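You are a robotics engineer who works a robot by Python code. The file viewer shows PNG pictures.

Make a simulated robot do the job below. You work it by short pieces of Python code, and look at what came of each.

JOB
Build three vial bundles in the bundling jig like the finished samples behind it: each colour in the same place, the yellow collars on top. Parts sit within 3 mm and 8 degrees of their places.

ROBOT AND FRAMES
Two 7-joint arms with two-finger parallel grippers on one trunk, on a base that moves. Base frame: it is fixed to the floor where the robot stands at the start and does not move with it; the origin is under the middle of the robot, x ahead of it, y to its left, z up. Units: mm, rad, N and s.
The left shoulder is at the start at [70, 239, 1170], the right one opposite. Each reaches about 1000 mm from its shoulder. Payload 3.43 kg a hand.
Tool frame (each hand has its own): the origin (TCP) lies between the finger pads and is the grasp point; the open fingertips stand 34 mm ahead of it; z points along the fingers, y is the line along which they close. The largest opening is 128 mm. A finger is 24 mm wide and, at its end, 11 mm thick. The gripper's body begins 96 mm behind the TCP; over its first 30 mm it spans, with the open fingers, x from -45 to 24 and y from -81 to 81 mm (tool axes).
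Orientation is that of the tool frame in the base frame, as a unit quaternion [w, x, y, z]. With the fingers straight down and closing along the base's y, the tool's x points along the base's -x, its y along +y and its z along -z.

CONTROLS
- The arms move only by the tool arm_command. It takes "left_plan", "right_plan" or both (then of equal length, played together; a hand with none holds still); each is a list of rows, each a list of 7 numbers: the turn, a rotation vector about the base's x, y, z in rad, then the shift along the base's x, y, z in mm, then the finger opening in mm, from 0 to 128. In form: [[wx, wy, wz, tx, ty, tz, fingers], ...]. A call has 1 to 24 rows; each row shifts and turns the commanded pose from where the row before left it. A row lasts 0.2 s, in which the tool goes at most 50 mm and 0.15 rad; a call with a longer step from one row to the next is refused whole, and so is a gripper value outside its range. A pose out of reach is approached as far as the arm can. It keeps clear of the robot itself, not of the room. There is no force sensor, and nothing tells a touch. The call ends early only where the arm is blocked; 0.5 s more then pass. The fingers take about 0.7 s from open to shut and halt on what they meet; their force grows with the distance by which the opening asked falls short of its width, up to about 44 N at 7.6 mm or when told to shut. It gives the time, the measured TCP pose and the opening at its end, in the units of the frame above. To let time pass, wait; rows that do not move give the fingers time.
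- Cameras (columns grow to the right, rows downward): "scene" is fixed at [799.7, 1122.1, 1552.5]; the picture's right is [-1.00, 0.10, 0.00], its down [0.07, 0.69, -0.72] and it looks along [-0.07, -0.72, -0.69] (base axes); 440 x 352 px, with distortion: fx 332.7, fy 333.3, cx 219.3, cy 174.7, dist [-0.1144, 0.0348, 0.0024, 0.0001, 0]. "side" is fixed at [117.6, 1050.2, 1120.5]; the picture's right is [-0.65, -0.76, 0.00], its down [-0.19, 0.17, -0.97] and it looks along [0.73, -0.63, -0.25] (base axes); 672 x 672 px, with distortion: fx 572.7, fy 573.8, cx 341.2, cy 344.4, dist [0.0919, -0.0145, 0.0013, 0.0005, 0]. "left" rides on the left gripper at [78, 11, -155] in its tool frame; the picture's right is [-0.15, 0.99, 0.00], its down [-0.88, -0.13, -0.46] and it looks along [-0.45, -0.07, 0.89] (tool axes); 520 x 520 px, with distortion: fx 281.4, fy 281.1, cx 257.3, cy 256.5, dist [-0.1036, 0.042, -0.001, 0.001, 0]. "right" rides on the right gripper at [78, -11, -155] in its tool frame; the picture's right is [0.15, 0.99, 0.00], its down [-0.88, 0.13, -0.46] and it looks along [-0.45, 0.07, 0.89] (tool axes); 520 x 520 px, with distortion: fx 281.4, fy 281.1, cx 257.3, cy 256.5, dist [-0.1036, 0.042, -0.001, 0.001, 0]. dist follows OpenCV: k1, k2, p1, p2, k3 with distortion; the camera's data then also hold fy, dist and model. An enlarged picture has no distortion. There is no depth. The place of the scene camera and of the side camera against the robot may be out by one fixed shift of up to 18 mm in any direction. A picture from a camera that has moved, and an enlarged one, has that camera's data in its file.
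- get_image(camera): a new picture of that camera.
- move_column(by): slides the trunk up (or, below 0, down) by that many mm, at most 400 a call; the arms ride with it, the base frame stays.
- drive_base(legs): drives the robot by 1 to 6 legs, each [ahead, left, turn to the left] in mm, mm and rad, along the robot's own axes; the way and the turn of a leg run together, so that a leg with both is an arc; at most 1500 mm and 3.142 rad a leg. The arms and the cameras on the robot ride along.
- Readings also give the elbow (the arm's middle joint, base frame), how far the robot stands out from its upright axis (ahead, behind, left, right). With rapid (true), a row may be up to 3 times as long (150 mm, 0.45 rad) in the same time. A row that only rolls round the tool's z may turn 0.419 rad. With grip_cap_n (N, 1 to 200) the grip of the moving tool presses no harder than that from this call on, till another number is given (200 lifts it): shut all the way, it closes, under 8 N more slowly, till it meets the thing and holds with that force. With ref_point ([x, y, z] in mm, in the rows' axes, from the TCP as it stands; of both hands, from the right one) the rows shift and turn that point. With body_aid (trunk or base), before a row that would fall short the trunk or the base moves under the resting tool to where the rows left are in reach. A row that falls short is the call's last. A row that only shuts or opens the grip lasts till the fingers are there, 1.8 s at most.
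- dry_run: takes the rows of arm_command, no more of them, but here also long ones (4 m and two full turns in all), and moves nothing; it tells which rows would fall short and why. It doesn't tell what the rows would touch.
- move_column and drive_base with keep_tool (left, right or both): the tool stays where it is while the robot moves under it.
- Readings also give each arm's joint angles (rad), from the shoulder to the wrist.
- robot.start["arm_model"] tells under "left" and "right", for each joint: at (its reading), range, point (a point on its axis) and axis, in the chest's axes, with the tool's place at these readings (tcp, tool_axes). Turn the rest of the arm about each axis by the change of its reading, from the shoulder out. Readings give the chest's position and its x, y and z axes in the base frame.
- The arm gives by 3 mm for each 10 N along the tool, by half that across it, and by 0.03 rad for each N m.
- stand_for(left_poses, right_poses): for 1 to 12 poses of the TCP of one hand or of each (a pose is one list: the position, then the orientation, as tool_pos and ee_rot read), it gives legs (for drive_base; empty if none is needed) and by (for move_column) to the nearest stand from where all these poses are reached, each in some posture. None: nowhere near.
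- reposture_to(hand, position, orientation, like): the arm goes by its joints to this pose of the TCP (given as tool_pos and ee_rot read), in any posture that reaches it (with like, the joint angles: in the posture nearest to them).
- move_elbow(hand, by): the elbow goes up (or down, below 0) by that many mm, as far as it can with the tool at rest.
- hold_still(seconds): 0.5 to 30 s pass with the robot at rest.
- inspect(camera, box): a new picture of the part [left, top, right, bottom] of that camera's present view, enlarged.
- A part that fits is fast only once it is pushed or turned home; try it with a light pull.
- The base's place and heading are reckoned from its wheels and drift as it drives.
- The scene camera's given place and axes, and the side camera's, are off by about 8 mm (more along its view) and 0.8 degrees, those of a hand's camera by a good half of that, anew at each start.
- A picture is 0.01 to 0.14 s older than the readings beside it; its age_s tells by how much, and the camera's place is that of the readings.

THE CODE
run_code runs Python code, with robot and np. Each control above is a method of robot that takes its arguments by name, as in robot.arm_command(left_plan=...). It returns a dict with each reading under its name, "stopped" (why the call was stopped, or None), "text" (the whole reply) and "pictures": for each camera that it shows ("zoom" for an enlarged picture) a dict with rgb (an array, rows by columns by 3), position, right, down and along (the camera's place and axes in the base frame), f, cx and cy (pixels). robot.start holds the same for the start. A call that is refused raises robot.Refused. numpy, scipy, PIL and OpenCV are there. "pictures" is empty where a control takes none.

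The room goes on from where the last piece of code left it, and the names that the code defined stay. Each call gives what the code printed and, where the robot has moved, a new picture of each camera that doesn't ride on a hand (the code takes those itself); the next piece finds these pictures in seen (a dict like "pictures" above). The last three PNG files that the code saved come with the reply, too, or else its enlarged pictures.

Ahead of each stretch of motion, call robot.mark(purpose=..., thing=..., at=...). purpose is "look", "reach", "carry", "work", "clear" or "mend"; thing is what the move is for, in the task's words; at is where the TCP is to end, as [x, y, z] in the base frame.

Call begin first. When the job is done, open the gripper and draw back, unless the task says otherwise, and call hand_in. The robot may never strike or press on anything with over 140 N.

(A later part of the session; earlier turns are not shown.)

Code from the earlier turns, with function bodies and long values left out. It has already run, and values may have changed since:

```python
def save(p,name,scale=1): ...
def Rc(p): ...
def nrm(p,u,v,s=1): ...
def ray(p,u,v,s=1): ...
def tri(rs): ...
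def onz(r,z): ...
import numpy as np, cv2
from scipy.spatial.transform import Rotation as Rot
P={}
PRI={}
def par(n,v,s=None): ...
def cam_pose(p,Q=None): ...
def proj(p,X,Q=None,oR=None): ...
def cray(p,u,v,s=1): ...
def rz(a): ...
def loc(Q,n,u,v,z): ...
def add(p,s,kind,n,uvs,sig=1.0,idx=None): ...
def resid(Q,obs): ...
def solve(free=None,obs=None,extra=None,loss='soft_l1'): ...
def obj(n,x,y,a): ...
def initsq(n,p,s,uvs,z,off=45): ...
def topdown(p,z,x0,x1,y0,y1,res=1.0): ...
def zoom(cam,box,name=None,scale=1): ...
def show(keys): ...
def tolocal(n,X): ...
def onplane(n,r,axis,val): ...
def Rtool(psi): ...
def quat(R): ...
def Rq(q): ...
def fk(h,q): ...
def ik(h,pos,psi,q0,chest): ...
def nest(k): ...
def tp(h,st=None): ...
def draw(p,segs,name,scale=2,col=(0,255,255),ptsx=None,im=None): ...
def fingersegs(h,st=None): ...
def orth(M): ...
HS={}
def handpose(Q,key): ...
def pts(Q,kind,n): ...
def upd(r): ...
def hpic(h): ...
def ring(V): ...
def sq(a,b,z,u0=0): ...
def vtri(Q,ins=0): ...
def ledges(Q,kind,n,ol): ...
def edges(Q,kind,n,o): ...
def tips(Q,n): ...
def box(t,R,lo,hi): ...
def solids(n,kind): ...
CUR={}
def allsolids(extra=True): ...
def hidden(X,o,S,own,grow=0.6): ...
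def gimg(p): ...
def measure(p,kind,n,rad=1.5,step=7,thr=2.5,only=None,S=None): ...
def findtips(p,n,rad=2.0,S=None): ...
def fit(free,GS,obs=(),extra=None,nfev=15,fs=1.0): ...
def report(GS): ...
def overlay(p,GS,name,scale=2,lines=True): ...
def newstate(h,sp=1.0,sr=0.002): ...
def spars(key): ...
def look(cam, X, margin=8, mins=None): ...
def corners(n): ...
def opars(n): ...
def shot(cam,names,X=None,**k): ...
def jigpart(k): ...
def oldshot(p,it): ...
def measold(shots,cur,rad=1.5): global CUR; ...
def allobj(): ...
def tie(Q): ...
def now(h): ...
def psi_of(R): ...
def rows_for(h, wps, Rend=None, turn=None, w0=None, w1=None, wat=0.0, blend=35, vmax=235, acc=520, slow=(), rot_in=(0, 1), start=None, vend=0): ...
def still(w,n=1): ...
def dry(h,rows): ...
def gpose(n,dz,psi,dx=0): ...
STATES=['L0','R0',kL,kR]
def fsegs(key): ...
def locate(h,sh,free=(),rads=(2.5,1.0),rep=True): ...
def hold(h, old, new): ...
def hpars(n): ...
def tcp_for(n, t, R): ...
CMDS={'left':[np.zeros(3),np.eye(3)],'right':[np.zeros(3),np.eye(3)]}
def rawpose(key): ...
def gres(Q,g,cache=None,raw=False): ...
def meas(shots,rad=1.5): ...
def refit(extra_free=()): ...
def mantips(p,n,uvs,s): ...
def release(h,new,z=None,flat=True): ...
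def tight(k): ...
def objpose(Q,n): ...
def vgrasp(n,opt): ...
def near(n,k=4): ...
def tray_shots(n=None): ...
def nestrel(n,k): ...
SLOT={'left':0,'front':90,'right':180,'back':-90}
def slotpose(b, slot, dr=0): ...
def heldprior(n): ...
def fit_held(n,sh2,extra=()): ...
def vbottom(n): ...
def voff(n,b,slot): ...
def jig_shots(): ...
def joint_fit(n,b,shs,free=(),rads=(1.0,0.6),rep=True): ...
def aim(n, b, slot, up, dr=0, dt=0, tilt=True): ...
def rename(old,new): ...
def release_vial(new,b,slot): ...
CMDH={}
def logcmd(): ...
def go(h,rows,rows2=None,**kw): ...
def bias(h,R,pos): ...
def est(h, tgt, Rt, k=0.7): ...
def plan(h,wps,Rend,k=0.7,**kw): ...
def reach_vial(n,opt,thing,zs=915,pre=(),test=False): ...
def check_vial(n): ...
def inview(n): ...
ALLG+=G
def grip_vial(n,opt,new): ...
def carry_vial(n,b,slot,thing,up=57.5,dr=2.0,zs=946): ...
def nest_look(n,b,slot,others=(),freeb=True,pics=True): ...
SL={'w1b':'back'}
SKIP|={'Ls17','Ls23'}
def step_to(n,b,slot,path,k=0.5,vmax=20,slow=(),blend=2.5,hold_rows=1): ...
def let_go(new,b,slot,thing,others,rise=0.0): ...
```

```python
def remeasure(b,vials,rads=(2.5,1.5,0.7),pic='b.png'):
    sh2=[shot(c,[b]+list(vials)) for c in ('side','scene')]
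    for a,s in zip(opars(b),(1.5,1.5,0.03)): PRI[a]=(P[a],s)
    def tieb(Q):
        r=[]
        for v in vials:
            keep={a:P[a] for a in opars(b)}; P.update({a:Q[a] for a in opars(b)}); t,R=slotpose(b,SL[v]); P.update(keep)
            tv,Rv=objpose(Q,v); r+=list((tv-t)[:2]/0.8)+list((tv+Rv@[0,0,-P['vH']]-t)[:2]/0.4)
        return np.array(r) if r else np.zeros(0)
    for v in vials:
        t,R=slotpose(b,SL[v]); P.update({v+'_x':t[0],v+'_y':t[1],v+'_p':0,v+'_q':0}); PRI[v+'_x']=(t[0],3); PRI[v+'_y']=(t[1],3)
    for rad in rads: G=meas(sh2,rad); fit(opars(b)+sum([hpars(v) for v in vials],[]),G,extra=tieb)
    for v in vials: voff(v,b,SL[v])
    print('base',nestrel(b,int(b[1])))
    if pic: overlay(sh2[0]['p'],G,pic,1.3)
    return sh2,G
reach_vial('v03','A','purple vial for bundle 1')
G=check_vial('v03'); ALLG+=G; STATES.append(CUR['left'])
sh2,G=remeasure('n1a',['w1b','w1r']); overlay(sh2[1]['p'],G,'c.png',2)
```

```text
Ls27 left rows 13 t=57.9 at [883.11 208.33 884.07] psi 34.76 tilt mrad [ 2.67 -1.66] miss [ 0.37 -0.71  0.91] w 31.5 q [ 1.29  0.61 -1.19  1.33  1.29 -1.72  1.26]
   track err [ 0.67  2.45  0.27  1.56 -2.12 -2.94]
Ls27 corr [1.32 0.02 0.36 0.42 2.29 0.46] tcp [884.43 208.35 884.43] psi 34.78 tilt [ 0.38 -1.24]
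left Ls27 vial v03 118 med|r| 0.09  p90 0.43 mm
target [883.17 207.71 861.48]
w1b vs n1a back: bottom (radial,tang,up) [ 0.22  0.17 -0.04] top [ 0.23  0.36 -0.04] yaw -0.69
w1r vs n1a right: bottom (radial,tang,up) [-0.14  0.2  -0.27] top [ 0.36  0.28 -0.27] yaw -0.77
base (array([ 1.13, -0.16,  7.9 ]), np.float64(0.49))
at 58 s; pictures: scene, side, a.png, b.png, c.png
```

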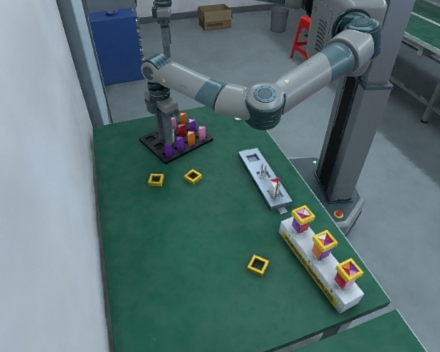

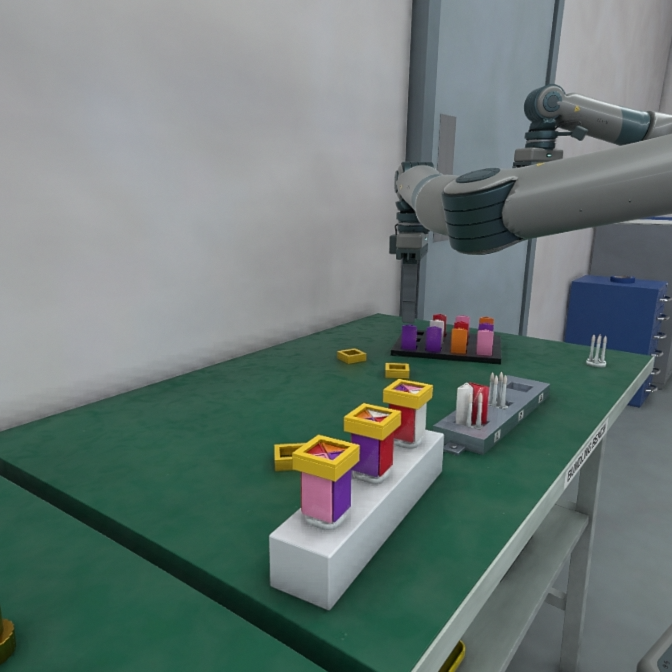

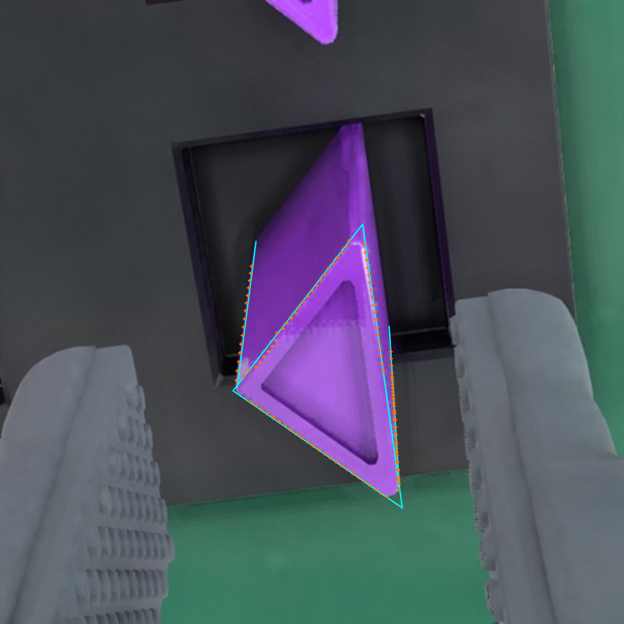

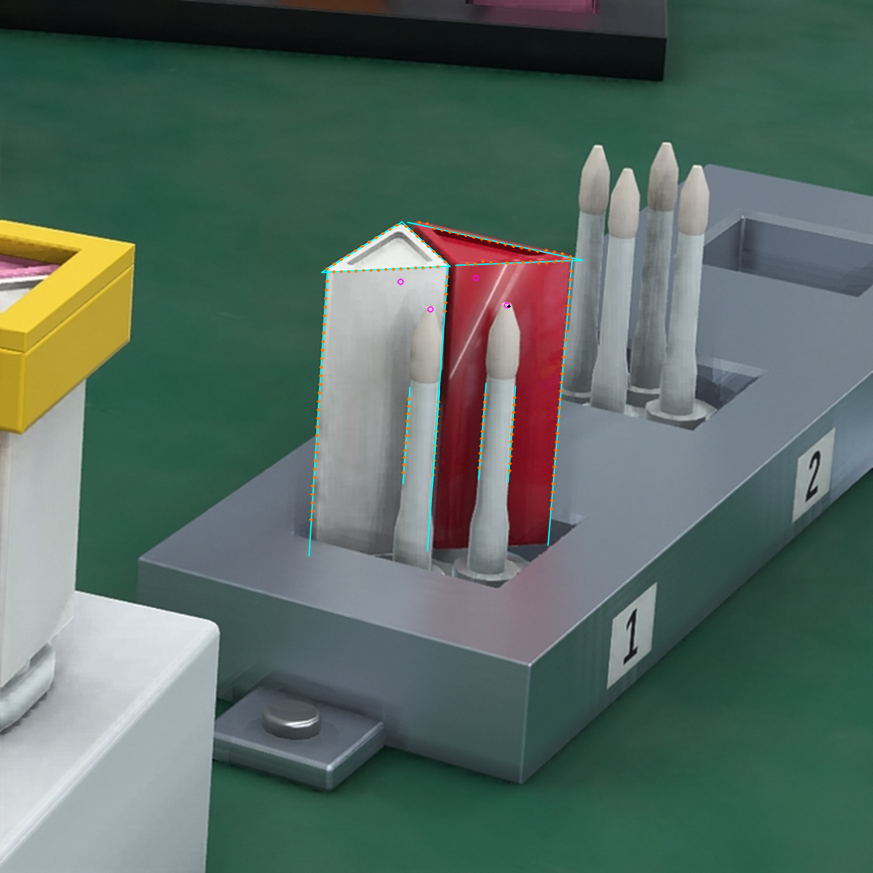

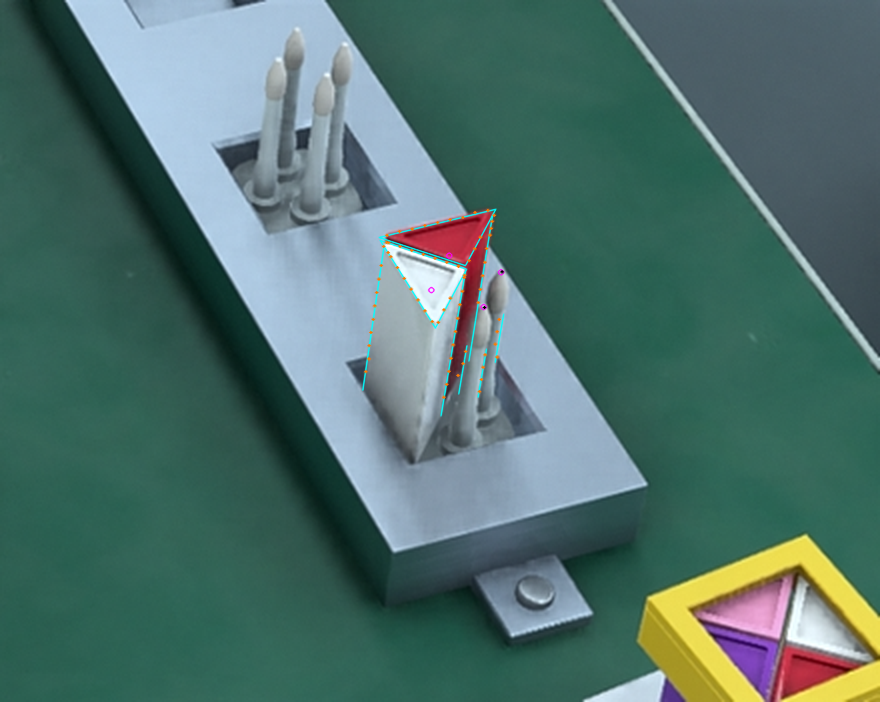

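```python
grip_vial('v03','A','h3')
carry_vial('h3','n1a','front','purple vial for bundle 1')
sh2,G=nest_look('h3','n1a','front',['w1b','w1r'])
def resid_now(h='left'):
    t,R=now(h); e=t-est(h,t,R,1.0)[0]; print('true - expected',e); return e
resid_now()
```

```text
Ls28 left rows 4 t=59.9 at [881.7  208.53 861.03] psi 34.74 tilt mrad [-3.27  3.64] miss [-1.96  0.57 -0.84] w 15.5 q [ 1.26  0.61 -1.2   1.32  1.27 -1.69  1.25]
   track err [ 0.03  3.03 -0.2   6.09  3.1  -3.54]
Ls28 corr [ 0.96  0.78  0.41 -2.43  0.43  0.52] tcp [882.66 209.31 861.45] psi 34.77 tilt [-3.7   1.21]
{'h3_x': -0.44, 'h3_y': -0.49, 'h3_z': -21.97, 'h3_a': 90.05, 'h3_p': -0.0, 'h3_q': 0.0}
h3 [ -0.43   1.33 -21.21  90.48   0.95  -3.24]
Ls29 left rows 14 t=63.2 at [537.87 446.49 932.45] psi 102.94 tilt mrad [-2.62  6.34] miss [-1.48  1.12  1.13] w 15.5 q [ 1.07  1.67 -1.12  2.21  1.57 -1.5   2.35]
   track err [-0.49  4.93  1.35  1.78 10.73 -1.77]
Ls29 corr [ 1.94 -0.02 -1.04  0.08 -0.54  0.15] tcp [539.81 446.47 931.41] psi 102.95 tilt [-2.09  6.42]
Ls29 corr [ 2.03 -0.09 -0.93  0.58  0.13  0.12] tcp [539.9  446.4  931.52] tilt [-2.75  6.93]
h3 [ -0.68   1.33 -21.06  89.91  -7.47  -8.31] sd [0.08 0.05 0.14 0.16 1.63 1.08]
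left Ls29 vial h3 94 med|r| 0.06  p90 0.24 mm
side  vial h3 78 med|r| 0.06  p90 0.16 mm
scene  vial h3 29 med|r| 0.13  p90 0.53 mm
h3 vs n1a front: bottom (radial,tang,up) [ 0.34 -2.   57.98] top [-0.15 -1.2  57.97] yaw -0.65
w1b vs n1a back: bottom (radial,tang,up) [ 0.15  0.16 -0.11] top [ 0.32  0.13 -0.11] yaw -0.75
w1r vs n1a right: bottom (radial,tang,up) [-0.02  0.18 -0.31] top [ 0.47  0.35 -0.32] yaw -1.56
base (array([ 1.23, -0.14,  7.9 ]), np.float64(0.54))
true - expected [0.6  0.62 0.22]
at 63 s; pictures: scene, side, a.png, b.png
```

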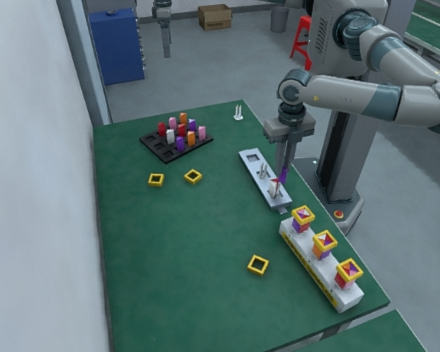

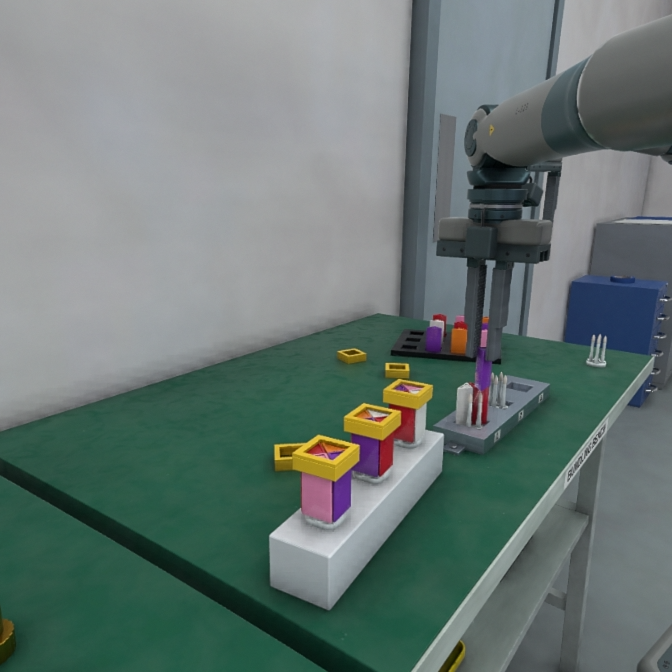

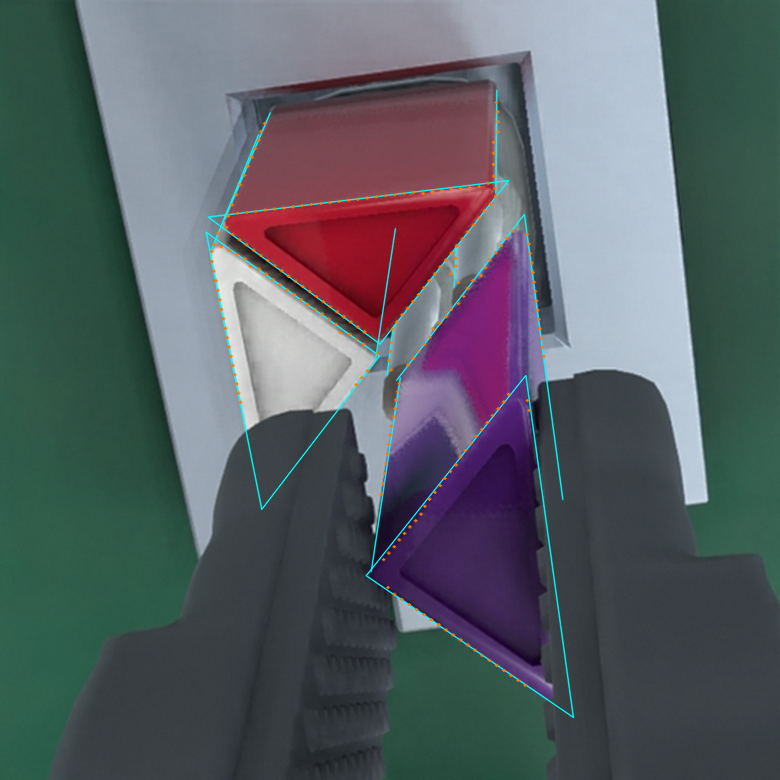

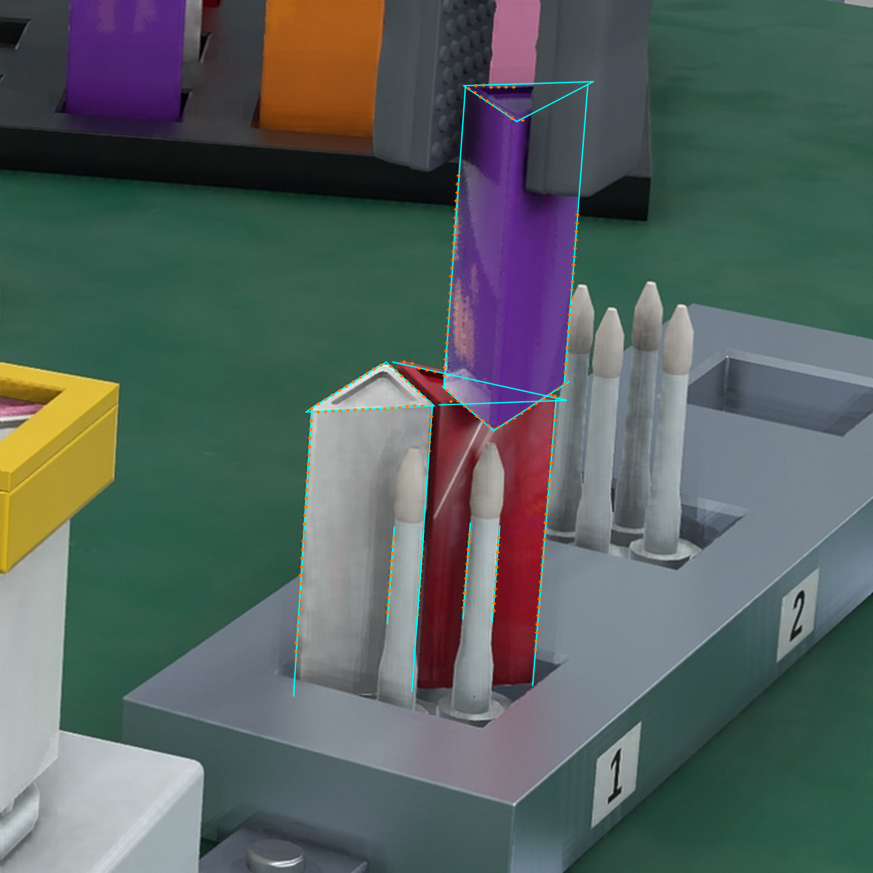

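```python
def bias(h,R,pos):
    A=[];E=[];Wt=[]
    ks=[k for k in CMDH if HS[k]['hand']==h and k not in SKIP and any(abs(P[a])>0 for a in spars(k))]
    for i,k in enumerate(ks):
        c,Rcm=CMDH[k]; t,Rt=handpose(P,k); A.append(np.c_[np.eye(3),Rt]); E.append(np.r_[t-c,Rot.from_matrix(Rt@Rcm.T).as_rotvec()])
        Wt.append((0.45+np.exp(-np.sum((t-pos)[:2]**2)/2/120**2)*0.7)*0.88**(len(ks)-1-i))
    E=np.array(E); Wt=np.array(Wt); A=np.concatenate([a*w for a,w in zip(A,Wt)]); out=[]
    for sl in (slice(0,3),slice(3,6)):
        y=(E[:,sl]*Wt[:,None]).ravel(); x=np.linalg.solve(A.T@A+np.diag([1e-3]*3+[2]*3),A.T@y); out.append(np.c_[np.eye(3),R]@x)
    return out
def aim(n,b,slot,up,dr=0,dt=0):
    t,R=slotpose(b,slot,dr); t=t+R@np.array([0,dt,up]); return tcp_for(n,t,rz(P['jig_a']+np.radians(SLOT[slot])))
def upend(n): return 34+P[n+'_z']+2.0
resid_now(); print(upend('h3'))
def insert(n,b,slot,dt0=0,dt1=0,dr1=0.1,k=0.5,first=False):
    end=upend(n)-(5.0 if first else 0)
    path=[(51.5,0.2,dt0),(46.5,0.1,0),(end,dr1,dt1)] if first else [(55.3,1.6,dt0),(51.5,1.3,dt0),(46.5,0.3,0),(end,dr1,dt1)]
    step_to(n,b,slot,path,k=k,vmax=48,slow=[(0,16 if not first else 12,17)])
insert('h3','n1a','front',dt0=-0.3,dt1=0.5)
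sh2,G=nest_look('h3','n1a','front',['w1b','w1r']); resid_now()
```

```text
true - expected [0.57 0.73 0.23]
14.937962485649944
Ls30 left rows 9 t=65.4 at [538.27 443.66 888.61] psi 102.95 tilt mrad [16.31 -5.58] miss [-1.8  -1.65  0.01] w 15.5 q [ 1.    1.67 -1.19  2.21  1.49 -1.37  2.36]
   track err [-0.26  3.19  0.42  2.46  2.41 -3.02]
Ls30 corr [ 0.04  0.53 -0.29  0.77  0.29 -0.07] tcp [538.31 444.19 888.32] psi 102.95 tilt [16.03 -4.81]
Ls30 corr [ 0.15  0.58 -0.22  0.3   1.4  -0.28] tcp [538.42 444.24 888.39] tilt [14.91 -5.29]
h3 [ -0.6    1.45 -20.94  90.46  -8.86  -6.72] sd [0.06 0.04 0.11 0.16 1.63 1.  ]
left Ls30 vial h3 74 med|r| 0.05  p90 0.24 mm
side  vial h3 76 med|r| 0.07  p90 0.21 mm
scene  vial h3 27 med|r| 0.29  p90 0.60 mm
h3 vs n1a front: bottom (radial,tang,up) [ 0.92  0.8  14.96] top [ 1.27  0.81 14.96] yaw -0.43
w1b vs n1a back: bottom (radial,tang,up) [ 0.3  -0.09 -0.03] top [ 0.37  0.12 -0.03] yaw -0.39
w1r vs n1a right: bottom (radial,tang,up) [ 0.22  0.36 -0.31] top [ 0.61  0.48 -0.31] yaw -1.55
base (array([1.29, 0.21, 7.9 ]), np.float64(0.85))
true - expected [-0.62 -0.16  0.01]
at 65 s; pictures: scene, side, a.png, b.png
```

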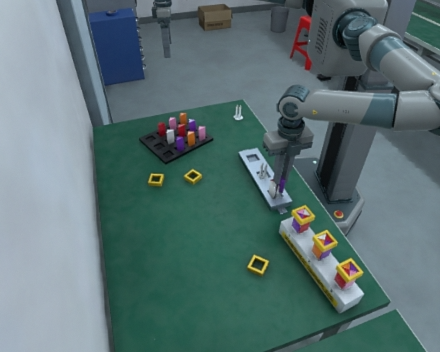

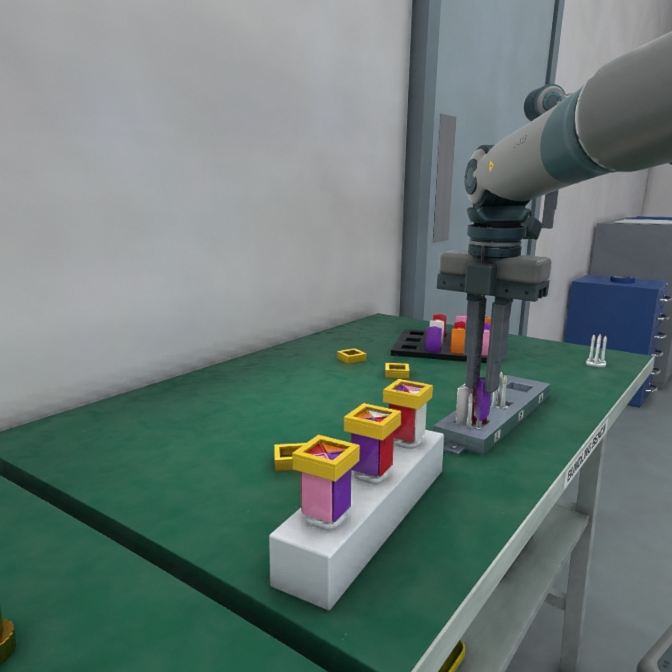

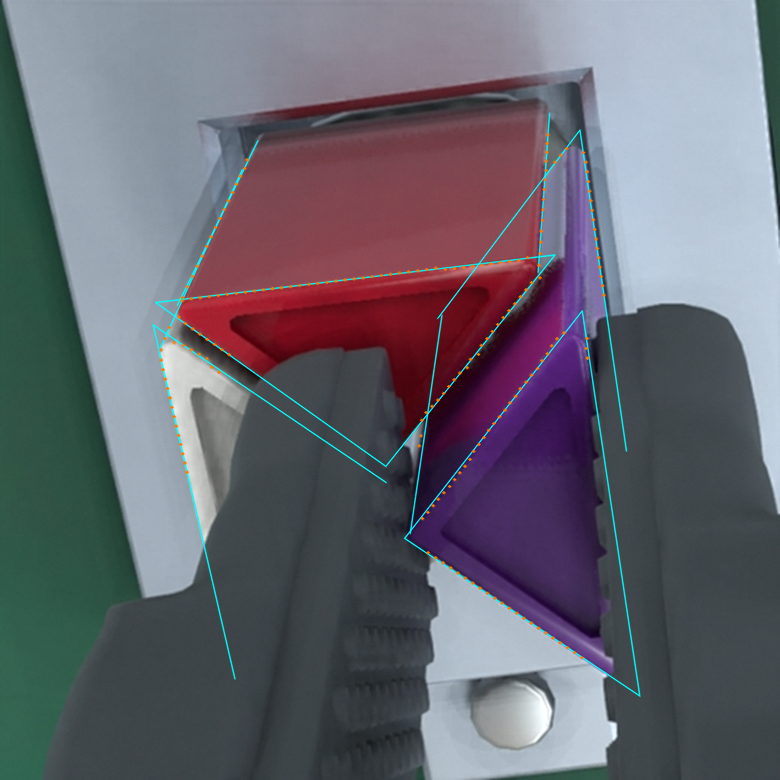

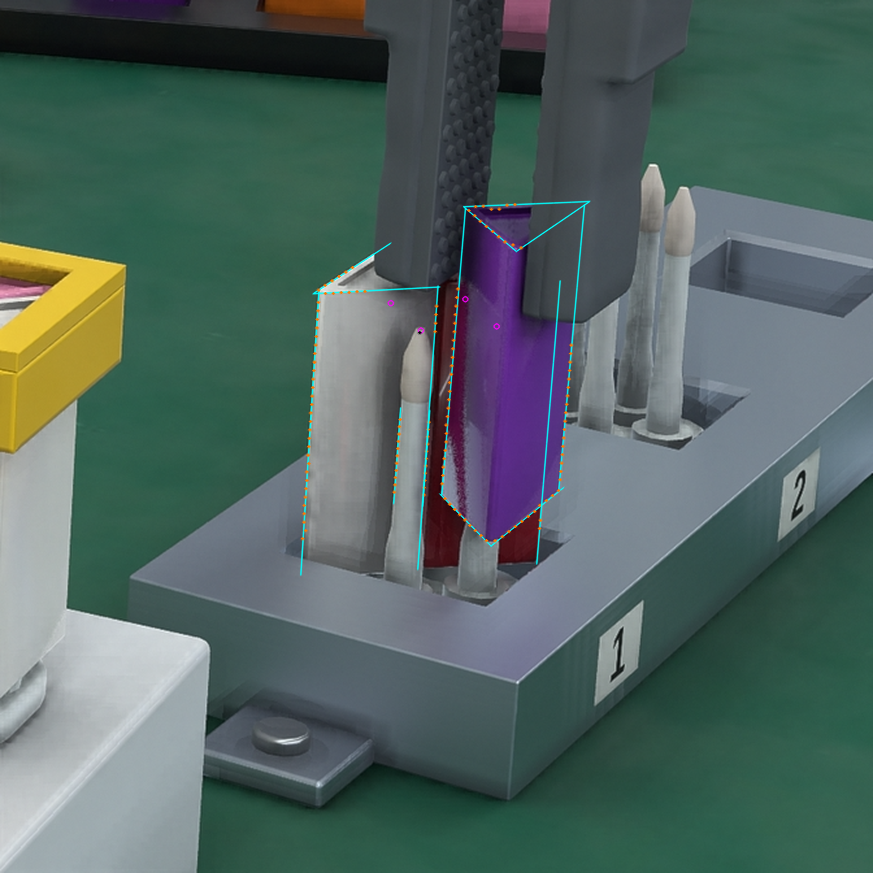

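```python
sh2,G=let_go('w1f','n1a','front','purple vial of bundle 1',['w1b','w1r'])
```

```text
Ls31 left rows 1 t=66.2 at [537.93 444.17 888.08] psi 102.93 tilt mrad [13.22 -6.18] miss [-0.5  -0.07 -0.31] w 22.5 q [ 1.    1.67 -1.19  2.21  1.49 -1.37  2.36]
   track err [-0.61  3.7  -0.11  1.87  5.51 -3.45]
Ls31 corr [-0.11 -0.05  0.57  0.46  0.15  0.48] tcp [537.82 444.12 888.65] psi 102.95 tilt [13.07 -5.71]
Ls31 corr [-0.01 -0.04  0.66  0.26  1.08  0.28] tcp [537.91 444.13 888.74] tilt [12.14 -5.91]
w1b vs n1a back: bottom (radial,tang,up) [ 0.35  0.07 -0.08] top [ 0.32  0.27 -0.08] yaw -0.21
w1r vs n1a right: bottom (radial,tang,up) [ 0.09  0.3  -0.38] top [ 0.45  0.49 -0.38] yaw -1.60
w1f vs n1a front: bottom (radial,tang,up) [-0.06 -0.13  0.08] top [ 0.1  -0.06  0.08] yaw 0.09
base (array([1.1 , 0.13, 7.9 ]), np.float64(0.79))
at 66 s; pictures: scene, side, a.png, b.png
```

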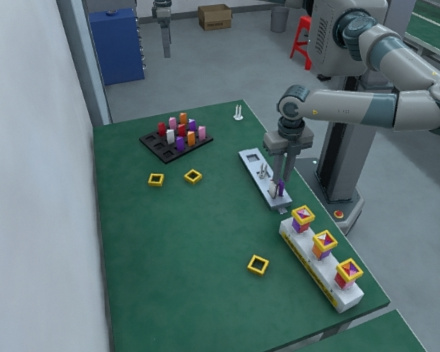

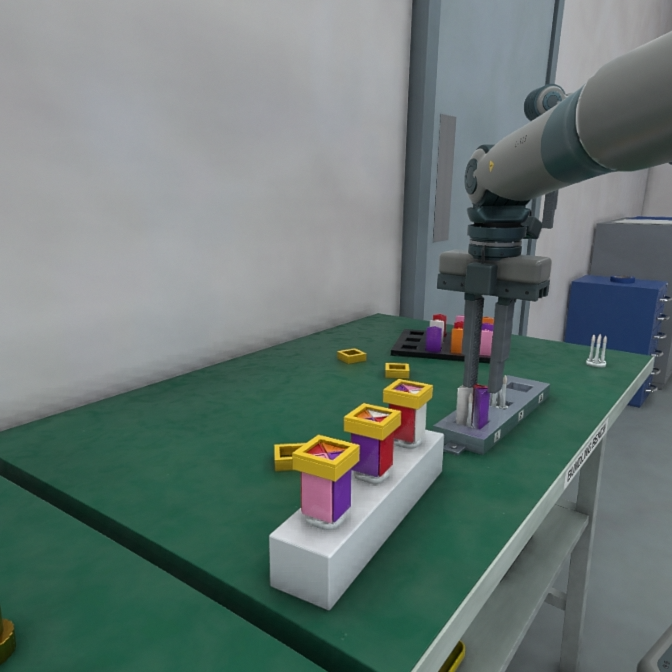

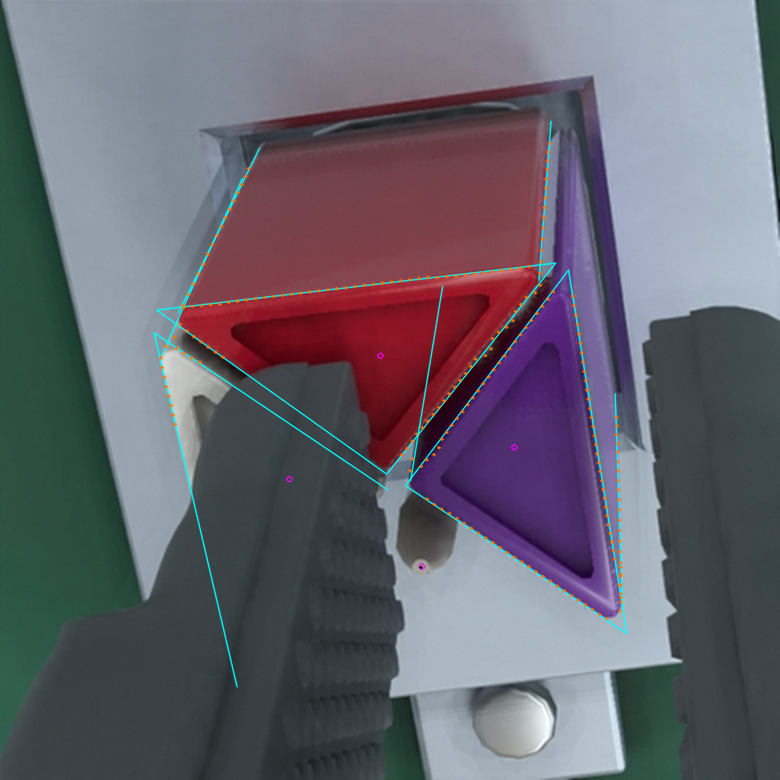

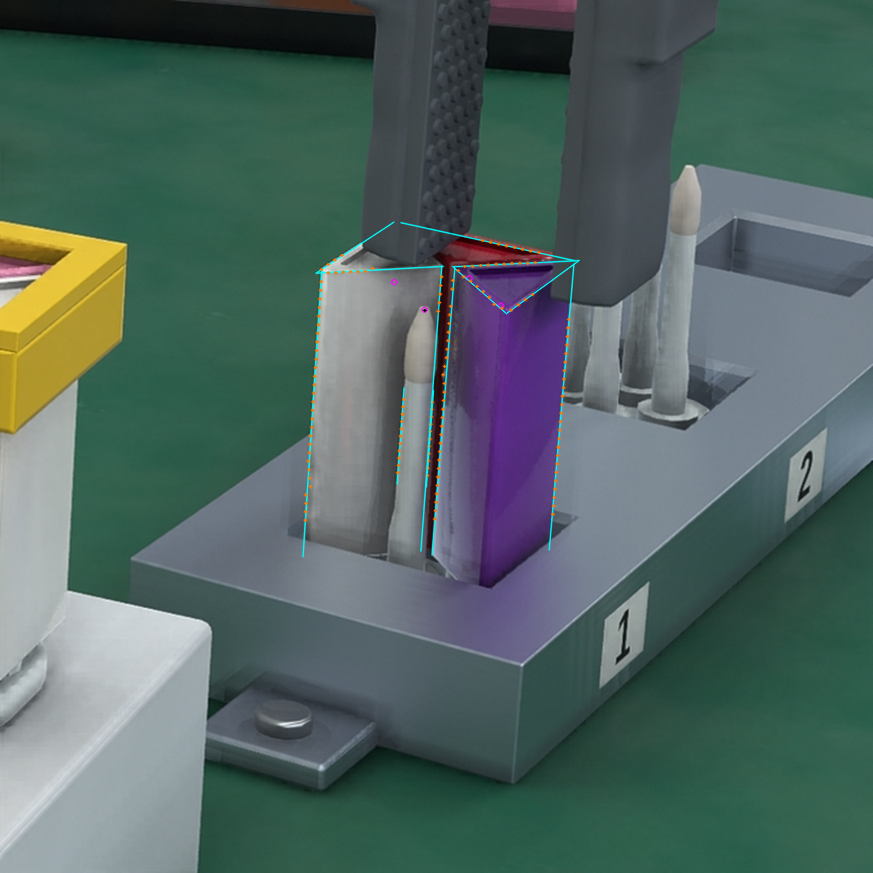

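```python
def fetch(n,opt,new,b,slot,thing,**kw):
    reach_vial(n,opt,thing)
    G=check_vial(n); g=[g for g in G if g['n']==n][0]; r=np.abs(gres(P,g,raw=True))*g['mmpx']
    assert len(r)>70 and np.median(r)<0.3, 'vial not where expected'
    assert np.linalg.norm((now('left')[0]-vgrasp(n,opt)[0])[:2])<4
    ALLG.extend(G); STATES.append(CUR['left'])
    grip_vial(n,opt,new); carry_vial(new,b,slot,thing,**kw)
fetch('v00','A','h4','n1a','left','pink vial for bundle 1')
sh2,G=nest_look('h4','n1a','left',['w1b','w1r','w1f']); resid_now()
```

```text
Ls32 left rows 13 t=69.4 at [757.64 121.17 883.71] psi 34.70 tilt mrad [-0.59 -2.29] miss [-0.77 -1.72 -0.03] w 31.6 q [ 1.29  0.68 -1.31  1.84  1.38 -1.7   1.72]
   track err [-1.39  1.94  0.52  1.18 -0.72 -0.68]
Ls32 corr [ 0.46  1.09 -0.19  0.71  0.76  1.17] tcp [758.11 122.26 883.52] psi 34.77 tilt [-1.35 -1.58]
left Ls32 vial v00 117 med|r| 0.06  p90 0.29 mm
target [759.8  122.55 861.53]
Ls33 left rows 4 t=71.4 at [760.47 123.02 859.95] psi 34.77 tilt mrad [-1.43 -2.49] miss [ 1.08  0.54 -1.58] w 15.6 q [ 1.26  0.68 -1.33  1.82  1.34 -1.67  1.71]
   track err [ 0.16  3.57 -1.26 -0.46  2.16  2.54]
Ls33 corr [-0.64  0.    0.62  2.74  0.82  0.6 ] tcp [759.83 123.02 860.57] psi 34.80 tilt [-2.25  0.25]
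{'h4_x': -0.25, 'h4_y': 0.79, 'h4_z': -21.04, 'h4_a': 89.81, 'h4_p': -0.0, 'h4_q': 0.0}
h4 [ -0.51   1.47 -20.88  90.48  -0.37  20.08]
Ls34 left rows 14 t=74.7 at [547.57 458.68 932.66] psi 13.37 tilt mrad [ 0.65 20.63] miss [1.84 1.84 2.7 ] w 15.6 q [ 1.17  1.65 -1.2   2.18  1.55 -1.53  0.76]
   track err [ 1.36  5.41  2.06  4.41 -5.01  0.04]
Ls34 corr [ 0.22 -0.28 -0.31 -1.46 -0.04 -1.35] tcp [547.79 458.41 932.35] psi 13.29 tilt [ 0.72 19.17]
Ls34 corr [ 0.19 -0.41 -0.13 -0.47 -0.01 -1.19] tcp [547.76 458.27 932.54] tilt [ 0.68 20.15]
h4 [ -0.57   1.48 -20.84  89.85  -1.14  14.49] sd [0.08 0.04 0.15 0.16 1.58 1.07]
left Ls34 vial h4 95 med|r| 0.04  p90 0.15 mm
side  vial h4 84 med|r| 0.07  p90 0.13 mm
scene  vial h4 31 med|r| 0.18  p90 0.49 mm
h4 vs n1a left: bottom (radial,tang,up) [ 3.59 -2.05 59.24] top [ 3.33 -1.71 59.24] yaw -0.65
w1b vs n1a back: bottom (radial,tang,up) [ 0.3   0.08 -0.09] top [ 0.21  0.09 -0.09] yaw -1.01
w1r vs n1a right: bottom (radial,tang,up) [-0.06  0.24 -0.41] top [ 0.51  0.47 -0.42] yaw -1.44
w1f vs n1a front: bottom (radial,tang,up) [ 0.02 -0.26  0.1 ] top [ 0.12 -0.15  0.1 ] yaw 0.13
base (array([1.05, 0.18, 7.9 ]), np.float64(0.83))
true - expected [0.66 0.84 1.09]
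at 75 s; pictures: scene, side, a.png, b.png
```

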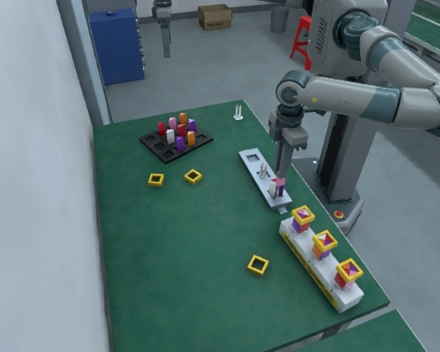

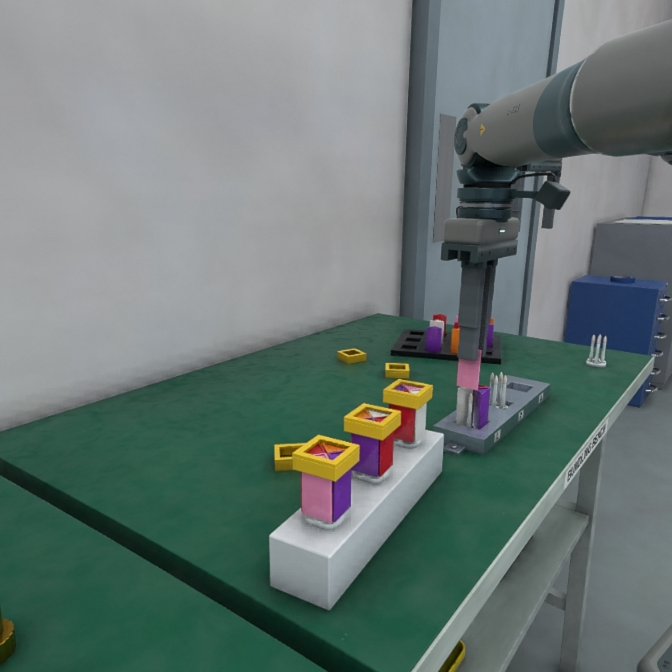

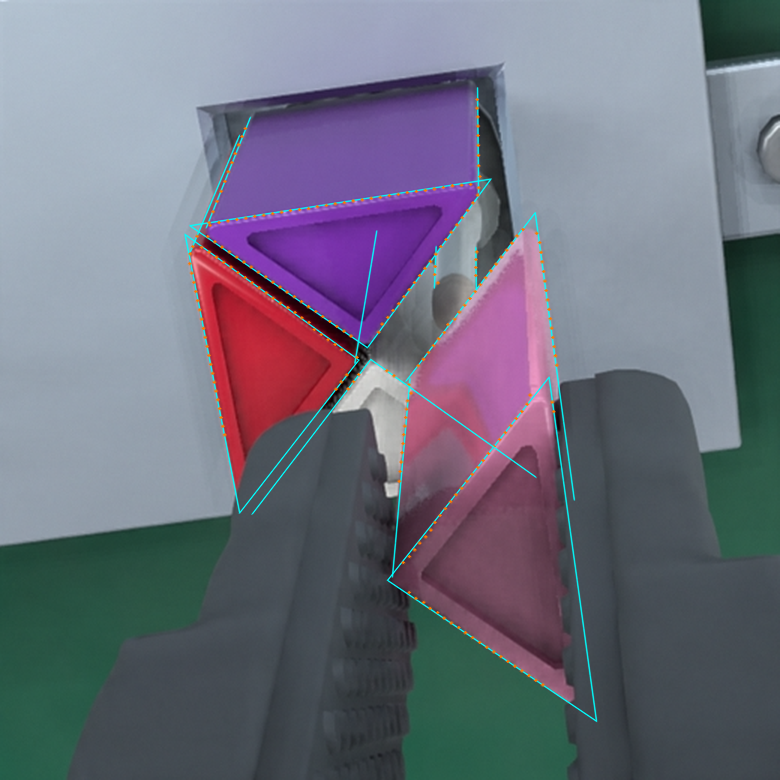

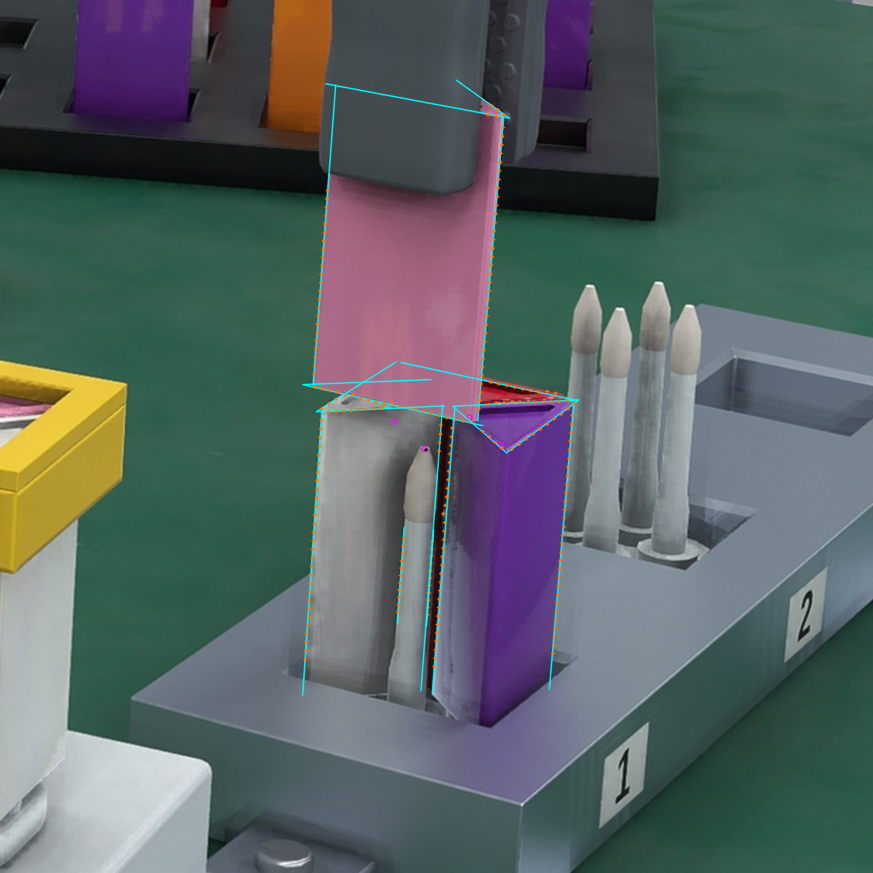

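```python
PAIRS=[('Ls17','Ls19'),('Ls23','Ls25'),('Ls29','Ls30')]
def cerr(k):
    t,R=handpose(P,k); c,Rcm=CMDH[k]; return np.r_[t-c,Rot.from_matrix(R@Rcm.T).as_rotvec()]
for a,b in PAIRS: print(cerr(a)*[1,1,1,1e3,1e3,1e3],cerr(b)*[1,1,1,1e3,1e3,1e3])
def est_end():
    d=np.mean([cerr(b)-cerr(a) for a,b in PAIRS[-5:]],0); last=np.average([cerr(b) for a,b in PAIRS[-2:]],0,[1,2]); cur=cerr(CUR['left'])
    e=0.5*(cur+d)+0.5*last; e[3:]=0.6*(cur+d)[3:]+0.4*last[3:]; c,Rcm=CMDS['left']; print('expected end error',e*[1,1,1,1e3,1e3,1e3])
    return c+e[:3],Rot.from_rotvec(e[3:]).as_matrix()@Rcm
def insert(n,b,slot,dt0=0,dt1=0,dr1=0.0,first=False):
    end=upend(n)-(5.0 if first else 0); k0=CUR['left']
    path=[(51.5,0.1,dt0),(46.5,0.0,0),(end,dr1,dt1)] if first else [(55.3,1.5,dt0),(51.5,1.2,dt0),(46.5,0.2,0),(end,dr1,dt1)]
    W=[aim(n,b,slot,*a) for a in path]
    rows=rows_for('left',[w[0] for w in W],W[-1][1],start=est_end(),vmax=48,blend=2.5,slow=[(0,12 if first else 17,17)],rot_in=(0,path[0][0]-end))
    go('left',rows+still(0)); PAIRS.append((k0,CUR['left']))
insert('h4','n1a','left',dr1=-0.5)
sh2,G=nest_look('h4','n1a','left',['w1b','w1r','w1f']); print(cerr(CUR['left'])*[1,1,1,1e3,1e3,1e3])
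```

```text
[ 0.91  3.05  0.36 -4.9   3.23  1.84] [ 0.31  1.36 -0.25 -7.05  0.57 -0.54]
[ 1.11  4.68 -0.91  1.26 -5.42 -5.2 ] [ 0.34  3.23  0.06  5.39 -3.01  1.99]
[ 1.54  4.84  0.42  2.36 10.86 -1.64] [-0.11  3.76  0.2   2.75  3.81 -3.3 ]
expected end error [ 0.29  3.59  1.07  4.29 -3.85 -0.68]
Ls35 left rows 9 t=76.9 at [546.91 456.04 888.12] psi 13.27 tilt mrad [-2.42 10.11] miss [-1.47  0.36 -1.21] w 15.6 q [ 1.09  1.64 -1.27  2.17  1.49 -1.41  0.77]
   track err [ 0.08  5.36  0.73  0.53 -5.84  2.2 ]
Ls35 corr [ 0.58 -0.58 -0.94 -0.44 -0.18  0.05] tcp [547.48 455.47 887.18] psi 13.28 tilt [-2.25  9.67]
Ls35 corr [ 0.42 -0.66 -0.88  0.26 -1.43  0.4 ] tcp [547.33 455.38 887.24] tilt [-1.   10.37]
h4 [ -0.65   1.57 -20.6   90.07  -1.63  14.31] sd [0.07 0.04 0.14 0.18 1.76 1.11]
left Ls35 vial h4 71 med|r| 0.02  p90 0.24 mm
side  vial h4 81 med|r| 0.04  p90 0.11 mm
scene  vial h4 29 med|r| 0.23  p90 0.73 mm
h4 vs n1a left: bottom (radial,tang,up) [ 0.31 -0.6  14.17] top [ 0.53 -0.44 14.17] yaw -0.43
w1b vs n1a back: bottom (radial,tang,up) [ 0.29  0.04 -0.4 ] top [ 0.34 -0.3  -0.4 ] yaw -1.21
w1r vs n1a right: bottom (radial,tang,up) [0.15 0.28 0.12] top [0.29 0.35 0.12] yaw -1.18
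w1f vs n1a front: bottom (radial,tang,up) [ 0.08 -0.25 -0.67] top [-0.46  0.17 -0.67] yaw -0.62
base (array([1.05, 0.18, 7.9 ]), np.float64(0.83))
[ 0.5   4.69 -0.15  0.78 -7.27  2.6 ]
at 77 s; pictures: scene, side, a.png, b.png
```

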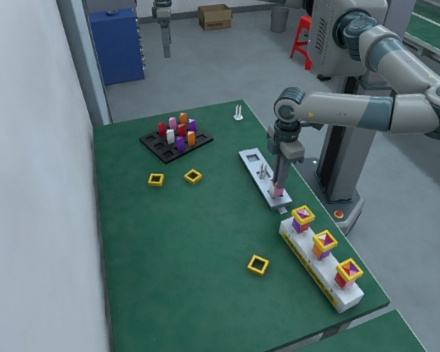

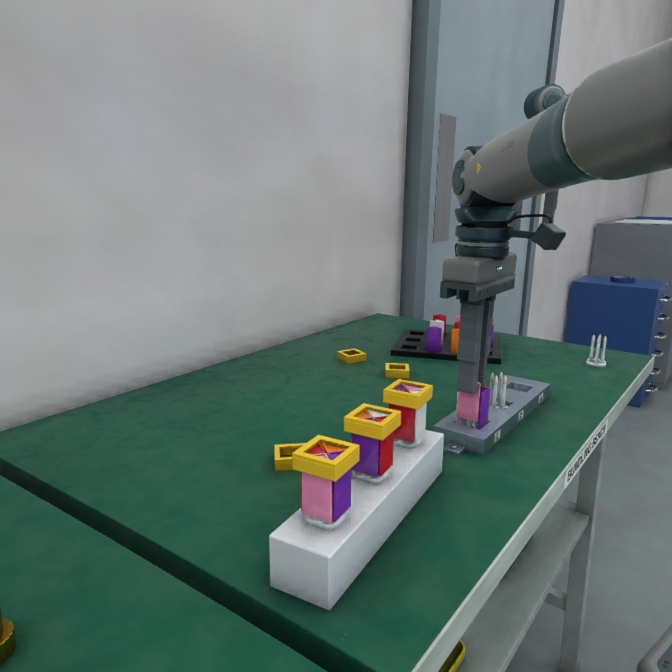

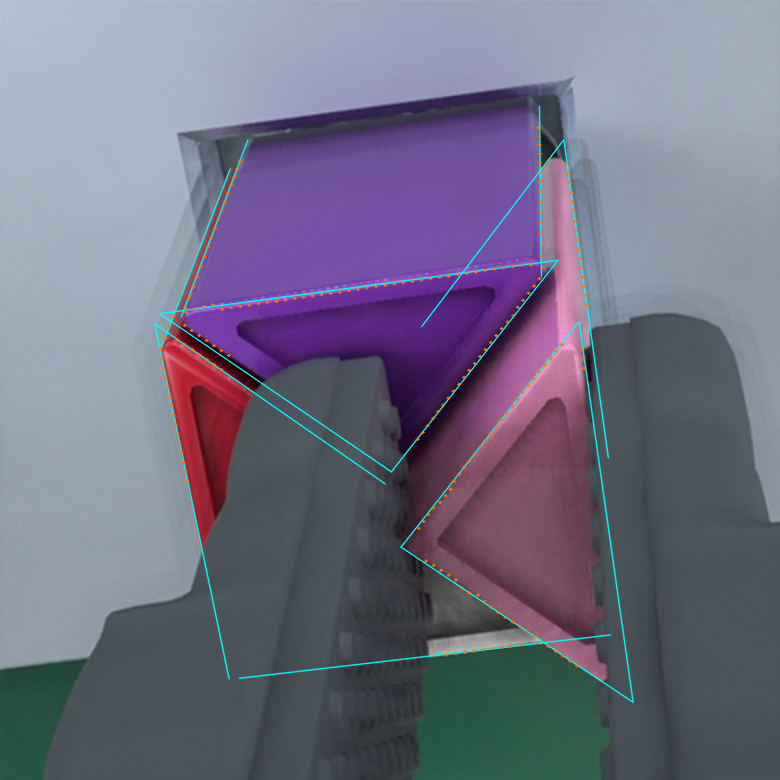

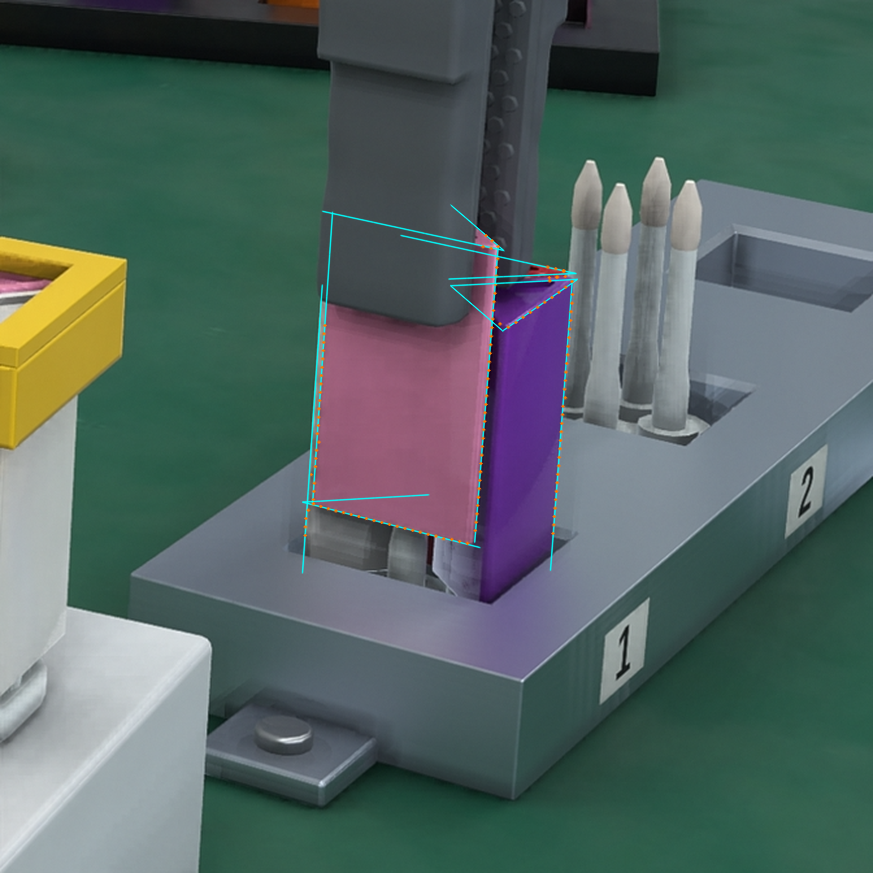

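```python
sh2,G=let_go('w1l','n1a','left','pink vial of bundle 1',['w1b','w1r','w1f'])
```

```text
Ls36 left rows 1 t=77.5 at [546.45 454.91 886.45] psi 12.86 tilt mrad [-3.13  9.08] miss [-0.88 -0.47 -0.79] w 22.4 q [ 1.09  1.64 -1.27  2.17  1.49 -1.41  0.76]
   track err [-0.38  4.23 -0.94 -0.54 -5.06 -5.09]
Ls36 corr [ 1.12  0.69  0.4  -0.59 -0.59 -0.57] tcp [547.57 455.6  886.85] psi 12.82 tilt [-2.54  8.5 ]
Ls36 corr [ 1.06  0.64  0.47 -0.1  -1.01 -0.42] tcp [547.51 455.55 886.92] tilt [-2.12  8.99]
w1b vs n1a back: bottom (radial,tang,up) [ 0.3   0.35 -0.43] top [ 0.45  0.14 -0.43] yaw -0.38
w1r vs n1a right: bottom (radial,tang,up) [ 0.32  1.03 -0.3 ] top [ 0.34  0.51 -0.3 ] yaw -0.48
w1f vs n1a front: bottom (radial,tang,up) [-0.3   0.17 -0.71] top [-0.52  0.03 -0.71] yaw -1.58
w1l vs n1a left: bottom (radial,tang,up) [-0.33  0.32 -0.06] top [-0.22  0.26 -0.06] yaw -0.18
base (array([1.05, 0.18, 7.9 ]), np.float64(0.83))
at 78 s; pictures: scene, side, a.png, b.png
```

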